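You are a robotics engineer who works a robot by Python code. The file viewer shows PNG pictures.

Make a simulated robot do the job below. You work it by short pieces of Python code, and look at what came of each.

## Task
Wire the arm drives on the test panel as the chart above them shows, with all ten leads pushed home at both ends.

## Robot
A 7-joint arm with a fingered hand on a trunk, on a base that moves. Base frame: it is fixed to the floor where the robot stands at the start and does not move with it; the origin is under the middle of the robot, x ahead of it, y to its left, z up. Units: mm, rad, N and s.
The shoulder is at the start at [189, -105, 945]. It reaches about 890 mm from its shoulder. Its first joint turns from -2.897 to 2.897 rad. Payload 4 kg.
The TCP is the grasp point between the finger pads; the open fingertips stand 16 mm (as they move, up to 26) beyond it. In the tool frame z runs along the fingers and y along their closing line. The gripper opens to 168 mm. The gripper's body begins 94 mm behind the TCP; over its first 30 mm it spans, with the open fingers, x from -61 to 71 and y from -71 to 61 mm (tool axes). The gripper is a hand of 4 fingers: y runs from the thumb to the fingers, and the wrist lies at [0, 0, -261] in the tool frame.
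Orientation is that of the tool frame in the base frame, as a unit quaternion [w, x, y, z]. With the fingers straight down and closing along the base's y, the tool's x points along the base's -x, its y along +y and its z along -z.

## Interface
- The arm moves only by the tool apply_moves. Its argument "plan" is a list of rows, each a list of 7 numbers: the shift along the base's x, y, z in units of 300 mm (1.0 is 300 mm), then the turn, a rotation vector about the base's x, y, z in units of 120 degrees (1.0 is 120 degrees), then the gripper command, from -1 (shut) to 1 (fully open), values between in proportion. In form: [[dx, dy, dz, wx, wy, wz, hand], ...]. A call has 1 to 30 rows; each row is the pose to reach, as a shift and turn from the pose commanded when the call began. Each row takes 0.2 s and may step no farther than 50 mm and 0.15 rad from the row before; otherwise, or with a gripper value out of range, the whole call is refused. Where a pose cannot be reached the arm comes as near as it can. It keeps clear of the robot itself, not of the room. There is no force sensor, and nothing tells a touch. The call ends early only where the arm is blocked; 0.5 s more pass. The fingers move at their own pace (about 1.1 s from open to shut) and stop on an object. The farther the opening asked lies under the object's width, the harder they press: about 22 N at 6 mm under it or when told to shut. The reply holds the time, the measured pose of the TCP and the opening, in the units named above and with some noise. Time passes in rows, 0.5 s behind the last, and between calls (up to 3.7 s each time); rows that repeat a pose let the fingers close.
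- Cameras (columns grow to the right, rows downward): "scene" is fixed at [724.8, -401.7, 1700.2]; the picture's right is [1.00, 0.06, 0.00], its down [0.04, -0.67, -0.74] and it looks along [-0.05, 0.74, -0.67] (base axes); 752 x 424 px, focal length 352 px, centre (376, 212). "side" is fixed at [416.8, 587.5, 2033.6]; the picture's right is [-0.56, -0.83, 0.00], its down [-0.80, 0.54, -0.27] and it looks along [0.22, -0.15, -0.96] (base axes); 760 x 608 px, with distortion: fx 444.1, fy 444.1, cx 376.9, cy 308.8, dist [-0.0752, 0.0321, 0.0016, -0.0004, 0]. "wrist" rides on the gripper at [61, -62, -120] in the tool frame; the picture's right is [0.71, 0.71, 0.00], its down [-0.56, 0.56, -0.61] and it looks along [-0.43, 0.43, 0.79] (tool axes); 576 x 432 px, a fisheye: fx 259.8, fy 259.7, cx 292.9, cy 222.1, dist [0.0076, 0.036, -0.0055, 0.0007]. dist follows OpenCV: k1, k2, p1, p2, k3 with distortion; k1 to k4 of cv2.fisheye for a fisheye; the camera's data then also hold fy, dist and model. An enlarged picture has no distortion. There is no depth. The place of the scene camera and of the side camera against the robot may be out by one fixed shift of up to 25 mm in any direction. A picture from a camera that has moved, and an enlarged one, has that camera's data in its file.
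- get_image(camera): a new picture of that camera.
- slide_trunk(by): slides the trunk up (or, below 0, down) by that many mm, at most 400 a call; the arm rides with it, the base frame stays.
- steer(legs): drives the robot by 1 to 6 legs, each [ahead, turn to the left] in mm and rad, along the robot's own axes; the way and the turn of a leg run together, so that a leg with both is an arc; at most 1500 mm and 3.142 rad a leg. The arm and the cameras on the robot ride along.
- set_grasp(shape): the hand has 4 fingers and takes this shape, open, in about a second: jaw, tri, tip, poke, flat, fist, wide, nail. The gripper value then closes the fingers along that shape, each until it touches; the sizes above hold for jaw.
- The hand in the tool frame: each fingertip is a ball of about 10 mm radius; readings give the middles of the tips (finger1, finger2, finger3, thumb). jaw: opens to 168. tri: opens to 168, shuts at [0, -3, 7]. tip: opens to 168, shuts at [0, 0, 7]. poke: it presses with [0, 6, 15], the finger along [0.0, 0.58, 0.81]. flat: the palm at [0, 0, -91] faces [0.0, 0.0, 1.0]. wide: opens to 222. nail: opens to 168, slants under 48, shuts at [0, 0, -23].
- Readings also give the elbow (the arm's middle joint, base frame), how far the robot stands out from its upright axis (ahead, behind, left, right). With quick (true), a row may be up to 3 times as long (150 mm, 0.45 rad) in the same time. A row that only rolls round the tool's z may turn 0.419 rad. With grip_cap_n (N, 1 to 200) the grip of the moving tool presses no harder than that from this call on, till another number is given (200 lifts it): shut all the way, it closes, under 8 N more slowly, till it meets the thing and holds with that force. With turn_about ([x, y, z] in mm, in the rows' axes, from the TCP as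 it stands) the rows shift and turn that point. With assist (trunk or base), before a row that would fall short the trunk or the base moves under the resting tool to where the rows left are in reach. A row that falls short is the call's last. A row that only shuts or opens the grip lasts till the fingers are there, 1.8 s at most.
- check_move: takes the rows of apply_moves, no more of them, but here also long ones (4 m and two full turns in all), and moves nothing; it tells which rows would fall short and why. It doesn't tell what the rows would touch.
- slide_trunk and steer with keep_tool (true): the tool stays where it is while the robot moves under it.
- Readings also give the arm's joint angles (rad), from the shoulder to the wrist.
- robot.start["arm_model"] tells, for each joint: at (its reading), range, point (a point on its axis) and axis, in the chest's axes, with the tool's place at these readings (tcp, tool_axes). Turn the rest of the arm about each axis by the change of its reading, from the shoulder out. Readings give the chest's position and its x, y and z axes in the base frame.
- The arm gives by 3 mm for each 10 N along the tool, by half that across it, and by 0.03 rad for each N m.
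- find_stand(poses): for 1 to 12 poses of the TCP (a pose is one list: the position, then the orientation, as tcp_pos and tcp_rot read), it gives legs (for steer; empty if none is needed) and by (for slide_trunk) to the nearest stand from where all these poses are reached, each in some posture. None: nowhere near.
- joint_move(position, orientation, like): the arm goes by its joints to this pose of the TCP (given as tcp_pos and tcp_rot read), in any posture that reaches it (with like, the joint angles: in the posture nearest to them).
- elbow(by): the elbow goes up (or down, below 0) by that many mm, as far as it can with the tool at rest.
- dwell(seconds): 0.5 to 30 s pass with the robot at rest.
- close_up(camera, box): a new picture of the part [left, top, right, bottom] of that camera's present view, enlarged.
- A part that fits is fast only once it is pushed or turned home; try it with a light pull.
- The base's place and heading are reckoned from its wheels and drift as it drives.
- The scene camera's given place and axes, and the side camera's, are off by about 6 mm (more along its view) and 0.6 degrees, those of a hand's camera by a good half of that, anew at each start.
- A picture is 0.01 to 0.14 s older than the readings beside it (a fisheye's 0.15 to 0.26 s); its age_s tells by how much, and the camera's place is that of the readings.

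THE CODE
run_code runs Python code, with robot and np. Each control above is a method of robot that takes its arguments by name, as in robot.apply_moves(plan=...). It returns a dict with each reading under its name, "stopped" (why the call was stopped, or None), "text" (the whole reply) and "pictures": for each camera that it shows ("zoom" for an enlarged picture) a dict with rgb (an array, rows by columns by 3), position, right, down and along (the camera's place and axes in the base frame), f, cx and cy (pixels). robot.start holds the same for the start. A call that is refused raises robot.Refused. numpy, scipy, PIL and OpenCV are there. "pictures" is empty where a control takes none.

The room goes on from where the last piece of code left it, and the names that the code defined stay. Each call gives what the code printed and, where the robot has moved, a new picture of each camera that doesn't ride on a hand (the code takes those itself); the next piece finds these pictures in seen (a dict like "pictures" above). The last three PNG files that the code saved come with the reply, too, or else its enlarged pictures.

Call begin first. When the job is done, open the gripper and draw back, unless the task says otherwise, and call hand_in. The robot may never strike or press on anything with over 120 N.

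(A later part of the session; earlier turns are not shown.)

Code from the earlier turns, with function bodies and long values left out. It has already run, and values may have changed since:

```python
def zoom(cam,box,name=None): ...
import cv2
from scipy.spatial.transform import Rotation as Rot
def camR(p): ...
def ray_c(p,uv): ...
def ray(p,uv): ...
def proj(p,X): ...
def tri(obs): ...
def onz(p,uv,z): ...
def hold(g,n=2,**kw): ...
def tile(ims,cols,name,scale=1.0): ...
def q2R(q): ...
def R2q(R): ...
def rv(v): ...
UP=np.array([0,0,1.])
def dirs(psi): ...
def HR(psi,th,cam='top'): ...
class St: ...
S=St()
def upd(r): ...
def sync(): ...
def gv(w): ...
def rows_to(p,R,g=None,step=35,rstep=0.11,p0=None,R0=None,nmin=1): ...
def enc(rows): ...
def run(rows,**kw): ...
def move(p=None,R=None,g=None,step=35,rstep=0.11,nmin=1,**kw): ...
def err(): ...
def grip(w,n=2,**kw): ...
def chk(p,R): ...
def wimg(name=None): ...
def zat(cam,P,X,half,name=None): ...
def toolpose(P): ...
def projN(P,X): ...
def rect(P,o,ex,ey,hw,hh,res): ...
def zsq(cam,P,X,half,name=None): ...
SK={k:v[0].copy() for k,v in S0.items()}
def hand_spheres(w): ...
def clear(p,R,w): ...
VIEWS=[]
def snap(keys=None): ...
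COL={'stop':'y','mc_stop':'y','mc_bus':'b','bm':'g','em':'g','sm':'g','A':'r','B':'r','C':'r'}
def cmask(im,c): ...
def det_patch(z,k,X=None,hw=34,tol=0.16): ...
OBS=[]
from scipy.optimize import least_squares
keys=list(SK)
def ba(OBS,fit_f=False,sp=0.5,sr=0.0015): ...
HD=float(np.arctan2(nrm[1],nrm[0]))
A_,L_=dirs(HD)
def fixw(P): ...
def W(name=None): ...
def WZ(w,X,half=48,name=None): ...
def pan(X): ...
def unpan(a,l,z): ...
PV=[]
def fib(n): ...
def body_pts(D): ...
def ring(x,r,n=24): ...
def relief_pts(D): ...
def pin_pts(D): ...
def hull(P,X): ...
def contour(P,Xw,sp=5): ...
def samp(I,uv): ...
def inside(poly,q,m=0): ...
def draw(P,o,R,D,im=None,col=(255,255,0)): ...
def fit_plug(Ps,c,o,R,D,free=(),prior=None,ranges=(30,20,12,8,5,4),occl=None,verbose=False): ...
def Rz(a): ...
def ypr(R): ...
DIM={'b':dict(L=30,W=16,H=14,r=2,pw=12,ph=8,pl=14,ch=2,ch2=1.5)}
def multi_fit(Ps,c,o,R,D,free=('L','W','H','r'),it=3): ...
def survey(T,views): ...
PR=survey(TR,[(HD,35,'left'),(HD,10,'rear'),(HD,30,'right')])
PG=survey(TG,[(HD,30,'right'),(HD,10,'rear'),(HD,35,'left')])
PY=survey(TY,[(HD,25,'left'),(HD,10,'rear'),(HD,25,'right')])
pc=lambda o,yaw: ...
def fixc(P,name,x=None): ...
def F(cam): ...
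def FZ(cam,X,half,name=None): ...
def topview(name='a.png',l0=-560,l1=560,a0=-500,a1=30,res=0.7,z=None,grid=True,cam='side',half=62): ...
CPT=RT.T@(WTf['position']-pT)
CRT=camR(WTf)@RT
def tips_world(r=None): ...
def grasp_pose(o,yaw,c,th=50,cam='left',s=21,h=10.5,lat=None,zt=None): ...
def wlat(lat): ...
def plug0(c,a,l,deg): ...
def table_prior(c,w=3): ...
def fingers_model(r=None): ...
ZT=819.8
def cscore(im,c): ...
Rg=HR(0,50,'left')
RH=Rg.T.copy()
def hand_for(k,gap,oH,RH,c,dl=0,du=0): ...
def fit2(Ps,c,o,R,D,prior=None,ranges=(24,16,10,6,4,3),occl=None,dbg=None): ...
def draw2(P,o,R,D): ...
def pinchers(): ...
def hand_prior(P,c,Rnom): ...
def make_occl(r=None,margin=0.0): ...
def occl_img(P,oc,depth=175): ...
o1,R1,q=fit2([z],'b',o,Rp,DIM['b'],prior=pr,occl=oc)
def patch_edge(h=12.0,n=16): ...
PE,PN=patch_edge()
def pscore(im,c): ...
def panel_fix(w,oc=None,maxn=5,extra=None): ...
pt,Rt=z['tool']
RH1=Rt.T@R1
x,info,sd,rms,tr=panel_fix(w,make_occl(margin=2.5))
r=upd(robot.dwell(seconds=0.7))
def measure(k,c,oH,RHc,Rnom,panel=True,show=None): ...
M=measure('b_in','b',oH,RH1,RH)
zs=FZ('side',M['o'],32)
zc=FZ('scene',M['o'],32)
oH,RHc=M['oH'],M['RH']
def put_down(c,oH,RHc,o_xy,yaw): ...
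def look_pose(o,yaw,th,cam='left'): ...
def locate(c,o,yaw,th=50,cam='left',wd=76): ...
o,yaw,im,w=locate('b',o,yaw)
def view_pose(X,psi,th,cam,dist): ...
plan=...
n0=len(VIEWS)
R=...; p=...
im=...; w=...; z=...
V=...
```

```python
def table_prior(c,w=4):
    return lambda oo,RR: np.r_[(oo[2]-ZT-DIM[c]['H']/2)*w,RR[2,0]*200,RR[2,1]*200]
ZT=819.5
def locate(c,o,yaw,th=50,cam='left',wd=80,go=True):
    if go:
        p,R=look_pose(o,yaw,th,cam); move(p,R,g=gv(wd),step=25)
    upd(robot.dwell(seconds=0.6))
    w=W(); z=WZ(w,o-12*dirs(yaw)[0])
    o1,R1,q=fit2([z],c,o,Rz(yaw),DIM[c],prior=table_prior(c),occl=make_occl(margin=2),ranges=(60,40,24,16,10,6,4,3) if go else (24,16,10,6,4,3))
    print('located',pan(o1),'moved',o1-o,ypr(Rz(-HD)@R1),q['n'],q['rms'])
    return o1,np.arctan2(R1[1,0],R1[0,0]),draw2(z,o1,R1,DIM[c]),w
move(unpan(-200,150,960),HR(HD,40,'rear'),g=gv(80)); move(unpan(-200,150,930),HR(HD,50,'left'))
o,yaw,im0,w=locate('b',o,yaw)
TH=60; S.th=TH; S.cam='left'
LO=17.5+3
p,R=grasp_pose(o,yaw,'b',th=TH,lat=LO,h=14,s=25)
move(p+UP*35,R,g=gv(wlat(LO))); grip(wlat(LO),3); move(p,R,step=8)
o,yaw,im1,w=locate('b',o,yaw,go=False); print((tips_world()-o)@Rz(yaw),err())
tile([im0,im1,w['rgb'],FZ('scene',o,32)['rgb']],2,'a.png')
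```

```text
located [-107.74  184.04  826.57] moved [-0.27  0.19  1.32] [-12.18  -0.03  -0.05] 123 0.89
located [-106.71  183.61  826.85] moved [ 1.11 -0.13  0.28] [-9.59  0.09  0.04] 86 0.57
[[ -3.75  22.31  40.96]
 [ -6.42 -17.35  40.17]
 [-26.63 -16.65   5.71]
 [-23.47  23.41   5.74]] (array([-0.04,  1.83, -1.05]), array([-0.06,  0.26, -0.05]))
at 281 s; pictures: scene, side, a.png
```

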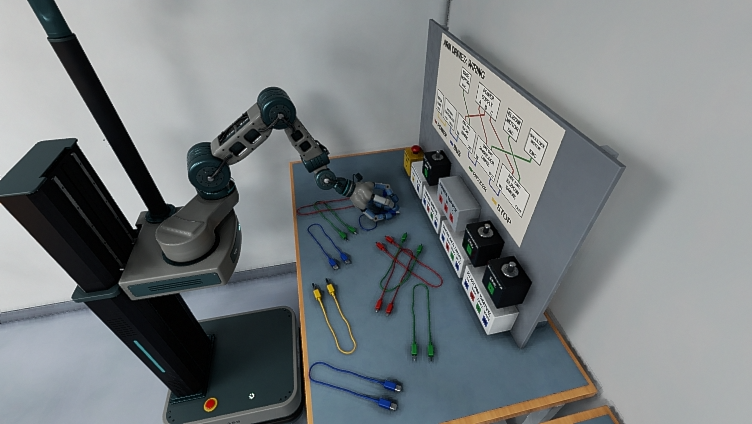

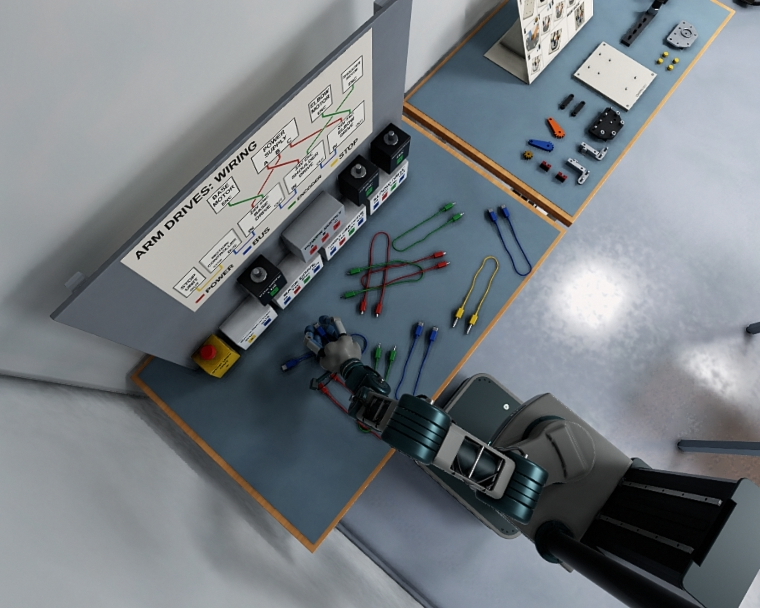

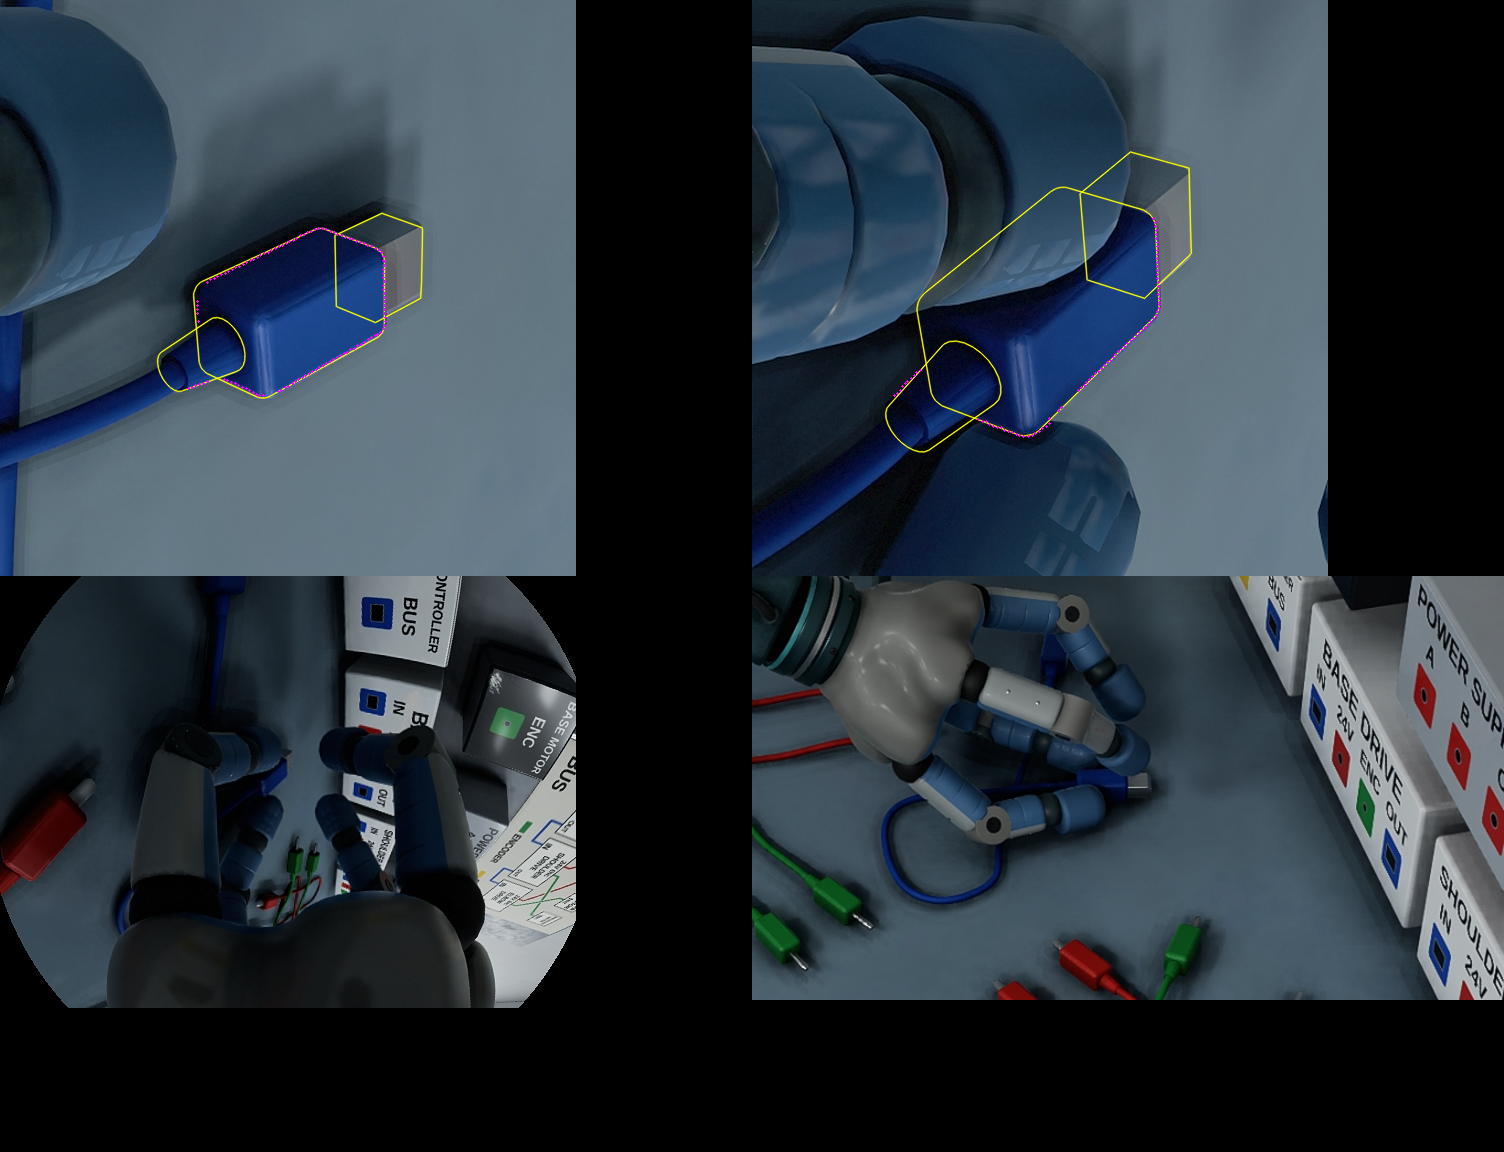

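```python
def servo(p,R,g=None,tol=0.9,n=2,step=8,nmin=1):
    b=getattr(S,'bias',np.zeros(3)); move(p+b,R,g=g,step=step,nmin=nmin)
    for i in range(n):
        e=p-S.p
        if np.abs(e).max()<tol: break
        b=b+0.7*e; move(p+b,R)
    S.bias=b
S.bias=-0.8*err()[0]
p,R=grasp_pose(o,yaw,'b',th=TH,lat=LO,h=14,s=25); servo(p,R)
o,yaw,im1,w=locate('b',o,yaw,go=False); print((tips_world()-o)@Rz(yaw),err())
LO=18.0
p,R=grasp_pose(o,yaw,'b',th=TH,lat=LO,h=12,s=25); move(p+S.bias,R,g=gv(wlat(LO)),nmin=4); print(S.r['fingertips'],S.r['opening'])
p,R=grasp_pose(o,yaw,'b',th=TH,lat=LO,h=8.5,s=25); move(p+S.bias,R,nmin=2); print(tips_world()[2:,2],S.r['fingertips'],err())
r=grip(19,5,grip_cap_n=6); print(r['opening'],r['fingertips'],err()); r=upd(robot.dwell(seconds=1)); print(r['opening'],r['fingertips'],err())
Rnom=HR(0,TH,'left').T
pt,Rt=S.p,S.R
M=measure('b_in','b',Rt.T@(o-pt),Rnom,Rnom,panel=False); ims=[M['im']]
move(S.cp+UP*24,step=8); r=upd(robot.dwell(seconds=0.6));print(r['opening'],r['fingertips'])
M=measure('b_in','b',M['oH'],M['RH'],Rnom,panel=False); ims.append(M['im'])
tile(ims+[FZ('scene',M['o'],32)['rgb']],2,'a.png')
```

```text
located [-107.84  185.22  826.73] moved [-1.54  1.23 -0.12] [-11.04  -0.02   0.  ] 85 0.33
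[[ -3.6   19.17  42.8 ]
 [ -2.71 -21.76  41.84]
 [-22.59 -22.49   7.19]
 [-22.27  17.69   7.22]] (array([ 0.13,  0.86, -0.5 ]), array([-0.03, -0.28, -0.05]))
[[16.3, -0.1, 4.2], [-0.7, 18.0, 4.4], [-18.8, 0.4, 3.5], [-0.2, -22.1, 5.4]] 30.9
[836.78 832.01] [[25.6, -0.1, 6.4], [-0.3, 25.2, 6.2], [-19.5, -0.5, 4.2], [-0.8, -25.3, 6.0]] (array([1.67, 2.42, 3.37]), array([-0.19, -0.56, -0.08]))
23.7 [[12.0, 0.1, 2.9], [-0.7, 11.9, 2.9], [-20.5, 0.1, 6.7], [0.8, -20.0, 6.2]] (array([ 0.27, -0.08, -1.43]), array([-0.31,  0.26, -0.03]))
23.9 [[12.0, 0.1, 2.9], [-0.7, 11.9, 2.9], [-20.5, 0.1, 6.7], [0.8, -20.0, 6.2]] (array([ 0.27, -0.18, -1.43]), array([-0.31,  0.26, -0.03]))
tip-socket [-96.74  -1.58 -31.22] ypr [-11.7   -2.19   0.18] pinch [-20.51   0.04   2.28] 62 0.71 
21.8 [[16.8, 0.3, 5.1], [-0.7, 15.9, 5.0], [-22.6, -0.7, 6.2], [0.7, -20.8, 6.8]]
tip-socket [-95.48  -0.24  -7.79] ypr [-8.53 -0.06  1.53] pinch [-20.7    0.05   2.37] 93 0.69
at 289 s; pictures: scene, side, a.png
```

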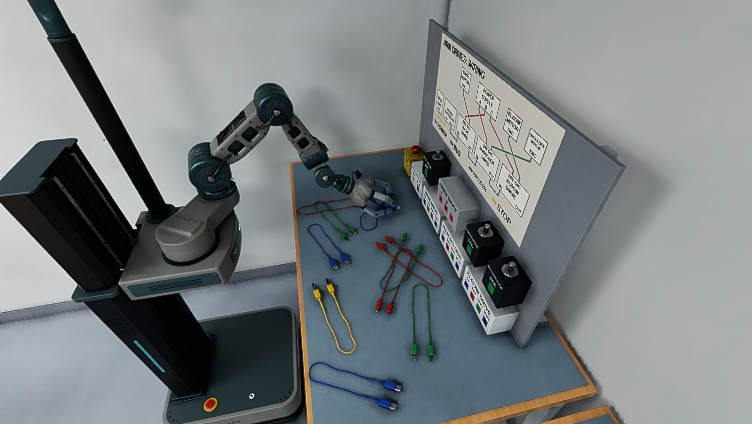

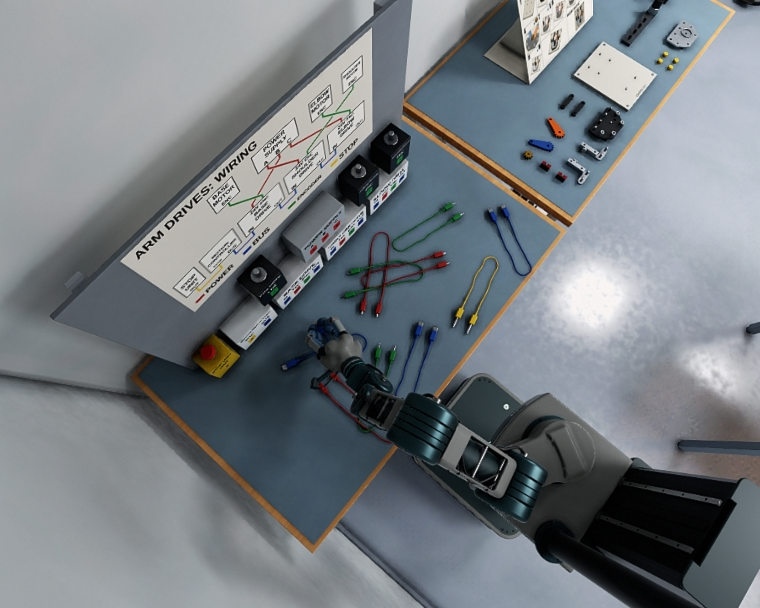

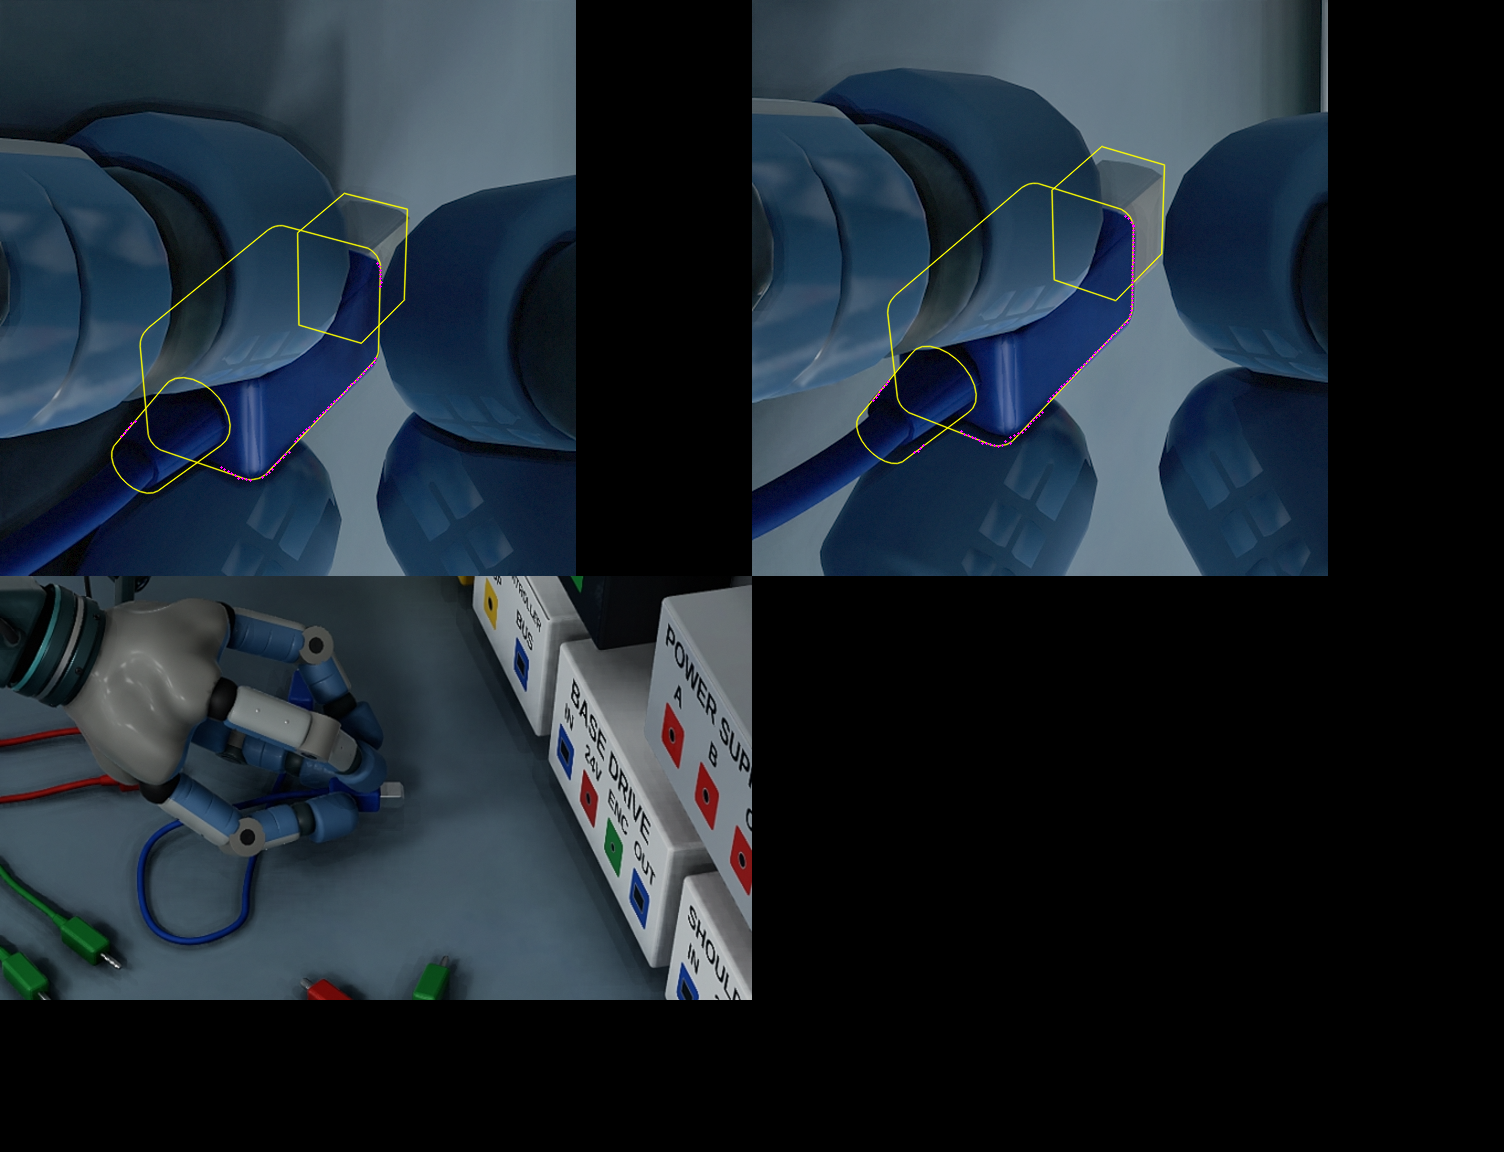

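```python
def lin(im,c):
    f=cv2.GaussianBlur(im.astype(np.float32),(0,0),0.9); r,g,b=f[...,0],f[...,1],f[...,2]
    return {'r':r-0.55*(g+b),'g':g-0.6*b-0.5*r,'b':b-1.5*g,'y':(r+g)/2-1.3*b}[c]
def prep(P,c):
    if P.get('_c')!=c:
        P['_c']=c; P['_l']=lin(P['rgb'],c); P['_s']=cscore(P['rgb'],c); f=cv2.GaussianBlur(P['rgb'].astype(np.float32),(0,0),1.0); P['_f']=[np.sqrt(f[...,i]+4)*14 for i in range(3)]
def parts(D): return {'b':body_pts(D),'r':relief_pts(D),'p':pin_pts(D)}
def find_edges(P,c,o,R,D,rg,occl,usepin):
    prep(P,c); PT_=parts(D); hs={k:hull(P,o+M@R.T)[1] for k,M in PT_.items()}; out=[]; H,Wd=P['_l'].shape
    front=(P['position']-o)@R[:,0]>0
    for part,M in PT_.items():
        if part=='p' and not usepin: continue
        i0,i1,t,q,n=contour(P,o+M@R.T,4); X=(1-t)[:,None]*M[i0]+t[:,None]*M[i1]
        if part=='b':
            ok=~inside(hs['r'],q,4)
            if front: ok&=~inside(hs['p'],q,3)
        elif part=='r': ok=~inside(hs['b'],q,5)&(np.abs(M[i0,0]-M[i1,0])>5)&(t>0.1)&(t<0.9)
        else: ok=~inside(hs['b'],q,6)&(X[:,0]>0.5)
        ok&=(q[:,0]>5)&(q[:,0]<Wd-5)&(q[:,1]>5)&(q[:,1]<H-5)
        if occl is not None: ok&=~occl(P,q,o+X@R.T)
        if not ok.any(): continue
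        i0,i1,t,q,n=i0[ok],i1[ok],t[ok],q[ok],n[ok]
        ss=np.arange(-rg-4,rg+4.01,0.5); tg=np.c_[-n[:,1],n[:,0]]
        uv=q[:,None]+ss[None,:,None]*n[:,None]
        sm=lambda I: (samp(I,uv)+samp(I,uv+1.5*tg[:,None])+samp(I,uv-1.5*tg[:,None]))/3
        if part!='p':
            v=sm(P['_l']); cs=sm(P['_s']); g=v[:,6:-10]-v[:,12:-4]
            g=np.where((cs[:,1:-15]>-0.12)&(cs[:,16:]<0.25),g,0); s0=ss[9:-7]; thr,full=3.5,16
        else:
            g=np.sqrt(sum((lambda v:(v[:,6:-10]-v[:,12:-4])**2)(sm(I)) for I in P['_f'])); s0=ss[9:-7]; thr,full=4,16
        gw=np.minimum(g,full*1.5+0.1*g)*np.exp(-0.5*(s0/(rg*0.9))**2); j=gw.argmax(1); tgt=np.zeros(len(q)); wt=np.zeros(len(q))
        for a in range(len(q)):
            b=j[a]
            while 0<b<len(s0)-1 and max(g[a,b-1],g[a,b+1])>g[a,b]: b+= 1 if g[a,b+1]>g[a,b-1] else -1
            if g[a,b]<thr or b==0 or b==len(s0)-1: continue
            den=g[a,b-1]-2*g[a,b]+g[a,b+1]; tgt[a]=s0[b]+(0.25*(g[a,b-1]-g[a,b+1])/den if den<-1e-6 else 0); wt[a]=min(1,g[a,b]/full)**0.7
        k=wt>0
        if k.any(): out.append((P,part,i0[k],i1[k],t[k],(q+tgt[:,None]*n)[k],n[k],wt[k]*{'b':1,'r':0.6,'p':0.9}[part]))
    return out
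def fit3(Ps,c,o,R,D,prior=None,ranges=(24,16,10,6,4,3),occl=None,free=(),pin_from=16,shift=False):
    D=dict(D); sh=np.zeros((len(Ps),3)); Ps0=Ps
    if shift: Ps=[dict(P) for P in Ps]
    for rg in ranges:
        C=sum([find_edges(P,c,o,R,D,rg,occl,rg<=pin_from) for P in Ps],[]); PT0=parts(D); nf=len(free)
        pid=[[i for i,P in enumerate(Ps) if P is c_[0]][0] for c_ in C]
        def unp(x):
            DD=dict(D)
            for k,f in enumerate(free): DD[f]=D[f]+x[6+k]
            return o+x[:3],rv(x[3:6])@R,DD
        def res(x):
            oo,RR,DD=unp(x); PT_=parts(DD) if free else PT0; sc=max(rg/4,1.0); E=[]
            for i,(P,part,i0,i1,t,q,n,wt) in zip(pid,C):
                M=PT_[part]; X=oo+((1-t)[:,None]*M[i0]+t[:,None]*M[i1])@RR.T
                if shift: X=X-x[6+nf+3*i:9+nf+3*i]
                e=np.sum((projN(P,X)-q)*n,1); E.append(wt*np.sign(e)*sc*np.sqrt(np.log1p((e/sc)**2))/2.5)
            return np.r_[np.concatenate(E) if E else [],prior(oo,RR) if prior else [],x[:3]*0.02,x[3:6]*0.5,x[6:6+nf]*0.3,(x[6+nf:]+sh.ravel())/0.7 if shift else []]
        nx=6+nf+(3*len(Ps) if shift else 0); xs=np.ones(nx); xs[3:6]=.05
        s=least_squares(res,np.zeros(nx),x_scale=xs,max_nfev=20)
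        n_=sum(len(c_[4]) for c_ in C); rms=2.5*np.sqrt(np.mean(s.fun[:n_]**2)) if n_ else 99
        o,R,D=unp(s.x)
        if shift:
            d=s.x[6+nf:].reshape(-1,3); sh+=d
            for P,dd in zip(Ps,d): P['position']=P['position']+dd
    sd=np.sqrt(np.diag(np.linalg.inv(s.jac.T@s.jac)))
    S.fitpts=[(c_[0],None,c_[5],None,None) for c_ in C]
    return o,R,dict(n=n_,npin=sum(len(c_[4]) for c_ in C if c_[1]=='p'),rms=round(float(rms),2),sd=np.r_[sd[:3],np.rad2deg(sd[3:6])].round(2).tolist(),D=D,Ps=Ps,sh=sh)
ims=[]
for c_,PP,o0,y0 in [('b',[v[1] for v in PV],[647.95,705.0,825],90.7),('r',PR,[601,654.6,825],8.2),('g',PG,[594.5,467.5,826.4],-43),('y',PY,[542,237.1,827.8],119.1)]:
    fr=('L','W','H','r','pl','r1','r2','ch','ch2')+(('pw','ph') if c_=='b' else ('pd',))
    oo,RR,q=fit3(PP,c_,np.array(o0),Rz(np.deg2rad(y0)),DIM[c_],ranges=(24,16,10,6),shift=True,pin_from=6)
    oo,RR,q=fit3(q['Ps'],c_,oo,RR,DIM[c_],ranges=(8,6,4,4,3,3),shift=True,free=fr)
    print(c_,oo,ypr(RR),q['n'],q['npin'],q['rms'],{k:round(float(v),2) for k,v in q['D'].items()})
    ims+=[draw2(P,oo,RR,q['D'])[100:480,100:480] for P in q['Ps'][:3]]
tile(ims,4,'a.png')
```

```text
b [647.52 704.77 825.46] [90.57 -0.2  -1.54] 806 222 0.49 {'L': 27.57, 'W': 14.52, 'H': 15.02, 'r': 2.01, 'pw': 11.72, 'ph': 8.28, 'pl': 13.34, 'ch': 1.75, 'ch2': 2.37, 'Lr': 10.0, 'r1': 3.95, 'r2': 2.78}
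r [601.58 654.5  823.4 ] [ 8.2  -0.04  0.02] 544 74 0.26 {'L': 27.96, 'W': 12.95, 'H': 13.04, 'r': 2.42, 'pd': 5.63, 'pl': 9.42, 'ch': 1.8, 'ch2': 1.46, 'Lr': 10.0, 'r1': 4.01, 'r2': 2.82}
g [595.29 467.86 824.35] [-42.96   0.59  -0.2 ] 528 76 0.37 {'L': 28.03, 'W': 12.99, 'H': 13.05, 'r': 2.59, 'pd': 3.33, 'pl': 13.7, 'ch': 3.27, 'ch2': 1.07, 'Lr': 10.0, 'r1': 3.98, 'r2': 2.79}
y [542.68 237.23 825.91] [118.96  -0.18  -0.15] 739 283 0.25 {'L': 27.89, 'W': 14.9, 'H': 14.99, 'r': 2.44, 'pd': 6.4, 'pl': 29.89, 'ch': 1.58, 'ch2': 1.25, 'Lr': 10.0, 'r1': 3.96, 'r2': 2.73}
at 289 s; pictures: a.png
```

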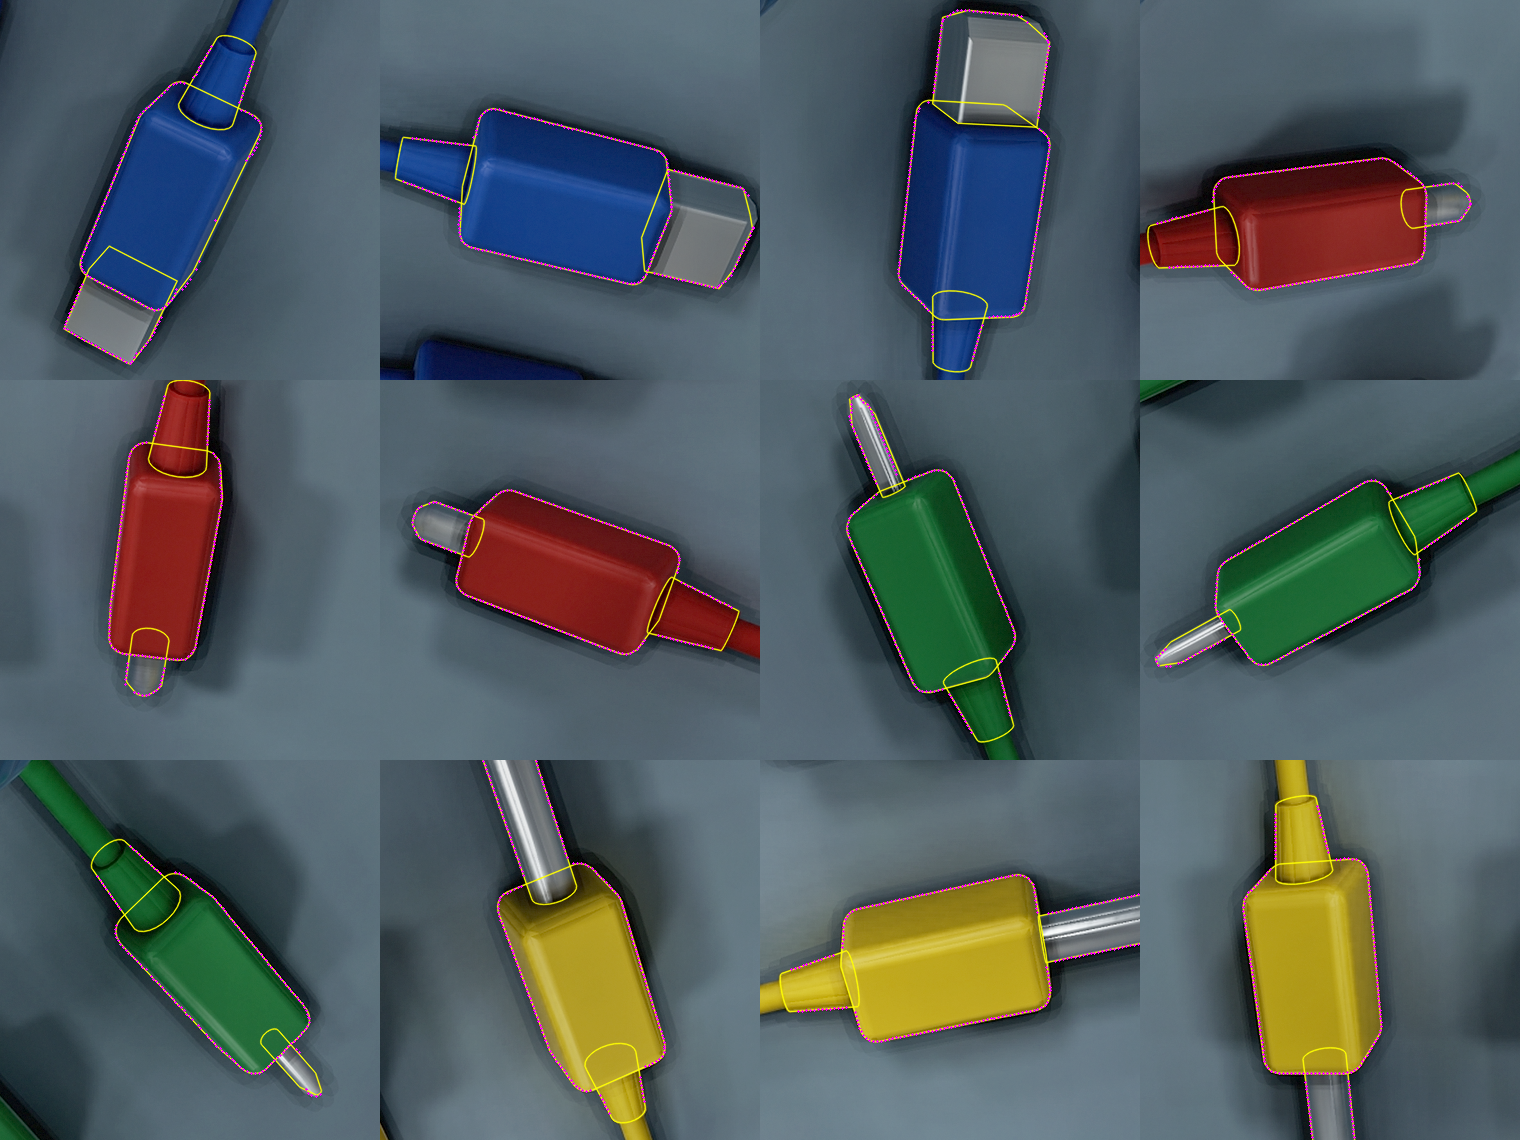

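```python
ZT=818.0
DIM['b']=dict(L=28,W=14.9,H=15,r=2.3,pw=11.9,ph=8.4,pl=13.5,ch=1.7,ch2=1.5,Lr=10,r1=4.0,r2=2.8)
DIM['r']=dict(L=28,W=13,H=13,r=2.45,pd=5.55,pl=9.5,ch=1.8,ch2=1.4,Lr=10,r1=4.0,r2=2.8)
DIM['g']=dict(L=28,W=13,H=13,r=2.5,pd=3.5,pl=13.9,ch=1.7,ch2=0.9,Lr=10,r1=4.0,r2=2.8)
DIM['y']=dict(L=28,W=15,H=15,r=2.45,pd=6.4,pl=30,ch=1.6,ch2=1.25,Lr=10,r1=4.0,r2=2.8)
def hand_prior(P,c,Rnom):
    p,R=P['tool']; f=np.array(S.r['fingertips'])[pinchers()]; f=f.copy()
    for j,i in enumerate(pinchers()): f[j,1-(i%2)]=0
    mid=p+R@f.mean(0)
    def pr(oo,RR):
        m=RR.T@(mid-oo); e=Rot.from_matrix((R@Rnom).T@RR).as_rotvec()
        return np.r_[m[1]/0.4,(m[2]-3.2)/2,(m[0]+22)/4,e[0]/0.05,e[1]/0.2,e[2]/0.1]
    return pr,mid
def measure(k,c,oH,RHc,Rnom,panel=True,ranges=(24,16,10,6,4,3),quiet=False):
    w=W(); pt,Rt=w['tool']; o=pt+Rt@oH; z=WZ(w,o-(8 if c!='y' else 0)*(Rt@RHc)[:,0],48)
    pr,mid=hand_prior(z,c,Rnom); pt,Rt=z['tool']
    o1,R1,q=fit3([z],c,pt+Rt@oH,Rt@RHc,DIM[c],prior=pr,occl=make_occl(margin=0.6),ranges=ranges)
    out=dict(oH=Rt.T@(o1-pt),RH=Rt.T@R1,q=q,m=R1.T@(mid-o1),z=z,w=w,o=o1,R=R1,im=draw2(z,o1,R1,DIM[c]))
    tip=o1+R1[:,0]*DIM[c]['pl']; sk=SK[k]; txt=''; out['x']=np.zeros(3)
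    if panel:
        x,info,sd,rms,tr=panel_fix(w,make_occl(margin=2.5)); sk=tr(sk,x); txt=f' | panel {x[:3]} n{sum(info.values())} sd{sd.max():.2f} rms{rms:.2f}'; out['x']=x[:3]
    d=tip-sk; out['d']=np.array([d@A_,d@L_,d[2]]); out['ypr']=ypr(Rz(-HD)@R1); out['sk']=sk
    out['true']=pan(pt-out['x'])-pan(S.cp)
    if not quiet: print('tip-sock',out['d'],'ypr',out['ypr'],'pinch',out['m'],q['n'],q['npin'],q['rms'],'true-cmd',out['true'],txt)
    return out
M=measure('b_in','b',M['oH'],M['RH'],Rnom,panel=False); ims=[M['im']]
p,R=hand_for('b_in',25,M['oH'],M['RH'],'b'); print(clear(p,R,14))
move(p,R,step=15,rstep=0.06); upd(robot.dwell(seconds=0.6))
M=measure('b_in','b',M['oH'],M['RH'],Rnom); ims.append(M['im'])
for d in [(0,0,0),(0,1,0),(0,1,0),(0,-1,0),(0,-1,0),(0,0,1),(0,0,-1),(5,0,0),(5,0,0),(5,0,0)]:
    move(S.cp+d[0]*A_+d[1]*L_+d[2]*UP); upd(robot.dwell(seconds=0.5)); print(d,end=' ')
    M=measure('b_in','b',M['oH'],M['RH'],Rnom,ranges=(10,6,4,3))
ims.append(M['im']); print(S.r['fingertips'],S.r['opening'])
tile(ims,3,'a.png')
```

```text
tip-sock [-93.88  -3.61  -9.17] ypr [-13.16  -1.42  -1.23] pinch [-22.49   0.12   2.9 ] 119 33 0.59 true-cmd [ 2.82  2.06 -0.68] 
(np.float64(35.34585995028999), np.float64(37.103596669820085))
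tip-sock [-24.68   1.5   -0.24] ypr [-0.08 -0.42  0.84] pinch [-21.72   0.06   2.73] 112 28 0.57 true-cmd [ 0.44  1.19 -0.17]  | panel [-0.54  0.96 -1.1 ] n243 sd0.14 rms0.53
(0, 0, 0) tip-sock [-24.69   1.4   -0.32] ypr [-0.05 -0.4   0.9 ] pinch [-21.74   0.06   2.73] 111 27 0.56 true-cmd [ 0.41  1.07 -0.26]  | panel [-0.56  1.06 -1.01] n243 sd0.14 rms0.51
(0, 1, 0) tip-sock [-24.46   2.47  -0.45] ypr [-0.08 -0.55  0.82] pinch [-21.76   0.07   2.73] 113 29 0.55 true-cmd [ 0.65  1.16 -0.31]  | panel [-0.15 -0.23 -0.26] n243 sd0.14 rms0.45
(0, 1, 0) tip-sock [-23.6    3.68   0.26] ypr [-0.07 -0.58  0.72] pinch [-21.74   0.06   2.72] 113 29 0.55 true-cmd [1.53 1.36 0.4 ]  | panel [-0.1  -0.04 -0.07] n240 sd0.13 rms0.30
(0, -1, 0) tip-sock [-23.56   3.66   0.23] ypr [-0.08 -0.57  0.66] pinch [-21.75   0.06   2.72] 113 29 0.54 true-cmd [1.57 2.35 0.37]  | panel [-0.04 -0.04 -0.04] n240 sd0.13 rms0.31
(0, -1, 0) tip-sock [-23.72   2.84   0.89] ypr [-0.14 -0.6   0.8 ] pinch [-21.76   0.07   2.71] 111 28 0.53 true-cmd [1.4  2.55 1.03]  | panel [0.15 0.24 0.29] n244 sd0.13 rms0.30
(0, 0, 1) tip-sock [-23.7    2.88   1.77] ypr [-0.01 -0.63  0.87] pinch [-21.81   0.08   2.72] 112 28 0.54 true-cmd [1.37 2.54 0.94]  | panel [-0.3  -0.11 -0.12] n242 sd0.14 rms0.37
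(0, 0, -1) tip-sock [-23.62   3.01   0.74] ypr [-0.04 -0.54  0.84] pinch [-21.77   0.07   2.71] 111 27 0.53 true-cmd [1.49 2.68 0.86]  | panel [-0.03  0.26 -0.68] n242 sd0.13 rms0.36
(5, 0, 0) tip-sock [-18.6    2.19   0.5 ] ypr [ 0.05 -0.58  0.89] pinch [-21.8    0.08   2.72] 108 23 0.54 true-cmd [1.47 1.8  0.65]  | panel [-0.13  0.    0.19] n242 sd0.13 rms0.34
(5, 0, 0) tip-sock [-13.57   2.05   0.23] ypr [ 0.14 -0.58  0.87] pinch [-21.78   0.09   2.74] 113 29 0.51 true-cmd [1.53 1.65 0.39]  | panel [ 0.52  0.87 -0.11] n242 sd0.13 rms0.49
(5, 0, 0) tip-sock [-8.31  2.22  0.08] ypr [-0.04 -0.4   0.68] pinch [-21.76   0.08   2.76] 114 28 0.53 true-cmd [1.78 1.87 0.16]  | panel [-0.29 -0.25  0.02] n247 sd0.12 rms0.44
[[15.3, -0.1, 5.2], [-0.6, 15.6, 6.2], [-21.8, 0.1, 7.3], [0.5, -20.7, 6.7]] 21.7
at 301 s; pictures: scene, side, a.png
```

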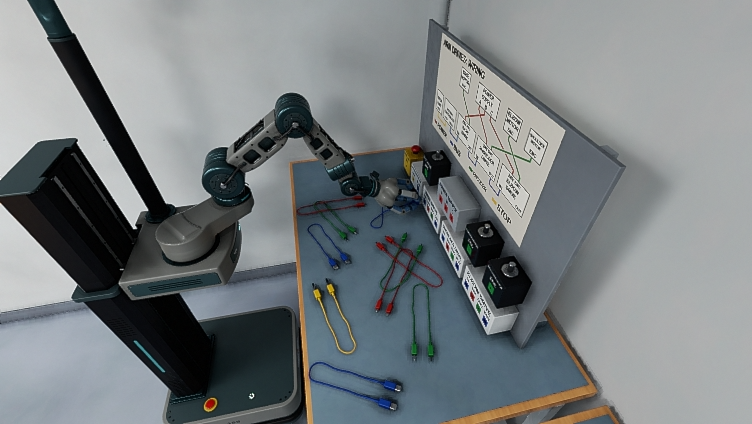

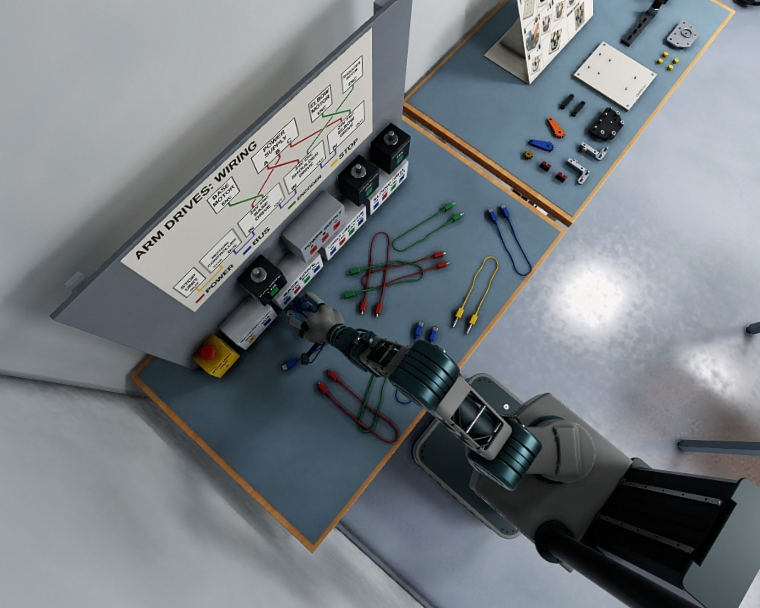

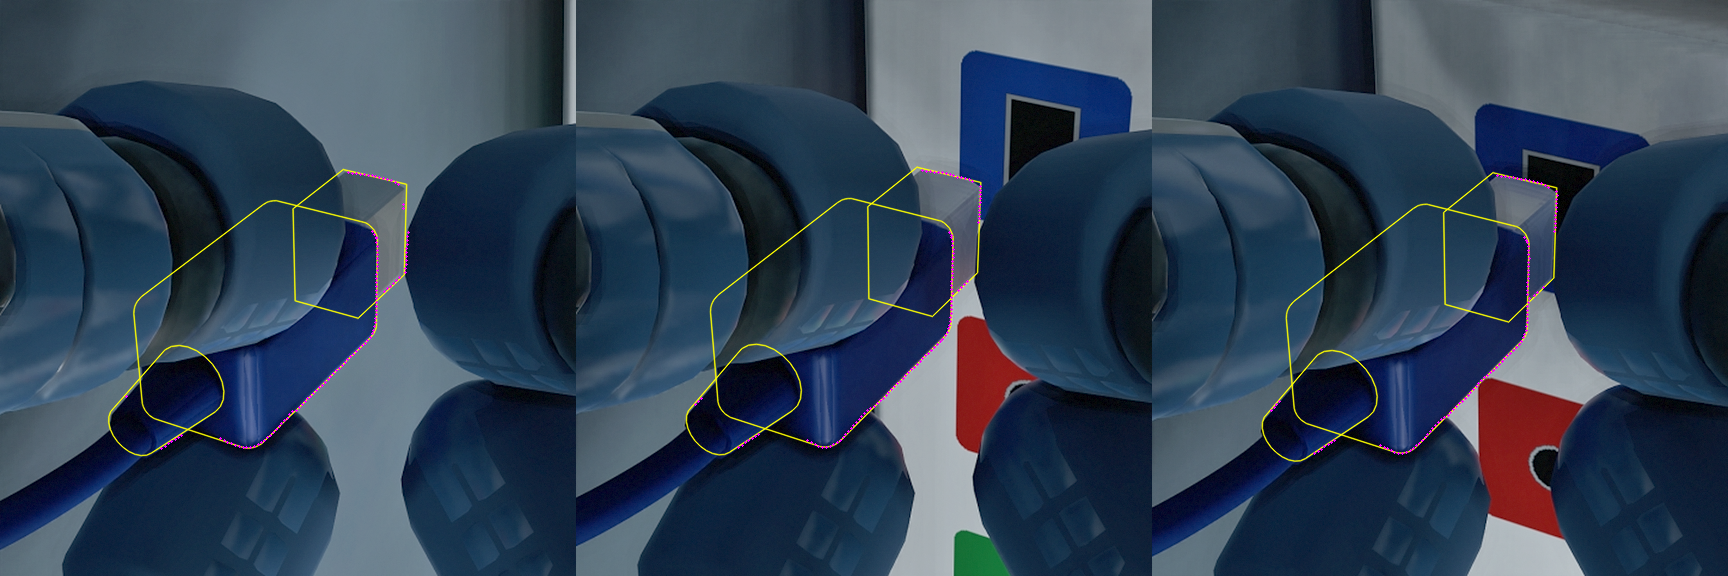

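```python
def align(k,c,M,Rnom,gap,tol=0.35,n=6,rot=True,tgt=(0,0)):
    for i in range(n):
        e=M['d']-np.array([-gap,tgt[0],tgt[1]]); y=M['ypr']; big=rot and (abs(y[0])>1 or abs(y[1])>1 or (c=='b' and abs(y[2])>1.5))
        if abs(e[0])<1.2 and np.abs(e[1:]).max()<tol and not big: break
        p=S.cp-(e[0]*A_+e[1]*L_+e[2]*UP); R=S.cR
        if big:
            Rt=Rz(HD) if c=='b' else Rz(HD)@rv([np.deg2rad(y[2]),0,0]); dR=Rt@M['R'].T; tipv=S.cR@(M['oH']+M['RH'][:,0]*DIM[c]['pl']); R=dR@S.cR; p=p+tipv-dR@tipv
        move(p,R,step=6,rstep=0.04); upd(robot.dwell(seconds=0.5))
        M=measure(k,c,M['oH'],M['RH'],Rnom,ranges=(12,8,5,4,3))
    return M
M=align('b_in','b',M,Rnom,3); ims=[M['im']]
for i in range(4):
    move(S.cp+3*A_); upd(robot.dwell(seconds=0.5)); M=measure('b_in','b',M['oH'],M['RH'],Rnom,ranges=(16,10,6,4,3)); ims.append(M['im']); print('   ',S.r['fingertips'],S.r['opening'])
    if M['m'][0]>-19.5: break
tile(ims,3,'a.png')
```

```text
tip-sock [-3.89 -0.03  0.47] ypr [ 0.03 -0.37  0.54] pinch [-21.73   0.06   2.79] 114 29 0.59 true-cmd [0.93 1.8  0.64]  | panel [0.8  0.16 0.31] n247 sd0.11 rms0.35
tip-sock [-2.84 -0.17  0.29] ypr [ 0.03 -0.37  0.72] pinch [-21.73   0.05   2.77] 114 29 0.55 true-cmd [1.08 1.63 0.91]  | panel [-0.59  0.64  0.12] n243 sd0.11 rms0.43
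tip-sock [ 0.48 -0.04  0.02] ypr [-0.53 -0.44  1.27] pinch [-21.75   0.1    2.81] 111 32 0.52 true-cmd [1.39 2.11 0.72]  | panel [-0.03 -0.26  0.39] n233 sd0.11 rms0.36
    [[15.3, -0.1, 5.2], [-0.6, 15.6, 6.2], [-21.8, 0.1, 7.3], [0.5, -20.7, 6.7]] 21.7
tip-sock [2.08 0.38 0.14] ypr [ 0.69 -0.11  0.32] pinch [-21.25   0.09   2.79] 112 33 0.42 true-cmd [0.46 1.84 0.63]  | panel [0.19 0.37 0.71] n236 sd0.11 rms0.34
    [[15.3, -0.1, 5.2], [-0.6, 15.6, 6.2], [-21.8, 0.1, 7.3], [0.5, -20.7, 6.7]] 21.8
tip-sock [ 3.2  -0.35 -0.22] ypr [-0.68 -2.29  2.37] pinch [-20.04   0.13   2.27] 85 19 0.45 true-cmd [-0.34  2.13  0.69]  | panel [-1.04  0.72  0.85] n232 sd0.12 rms0.57
    [[11.8, -0.2, 2.8], [-0.6, 11.0, 3.3], [-21.5, -0.2, 7.9], [0.3, -19.7, 6.4]] 22.7
tip-sock [ 5.79 -1.47 -1.17] ypr [-3.6  -3.47  3.09] pinch [-20.05   0.08   2.16] 74 16 0.6 true-cmd [-0.61  2.65  0.31]  | panel [-0.15  0.15 -1.24] n240 sd0.10 rms0.35
    [[11.8, -0.2, 2.8], [-0.6, 11.0, 3.3], [-21.5, -0.2, 7.9], [0.3, -19.7, 6.4]] 22.7
at 308 s; pictures: scene, side, a.png
```

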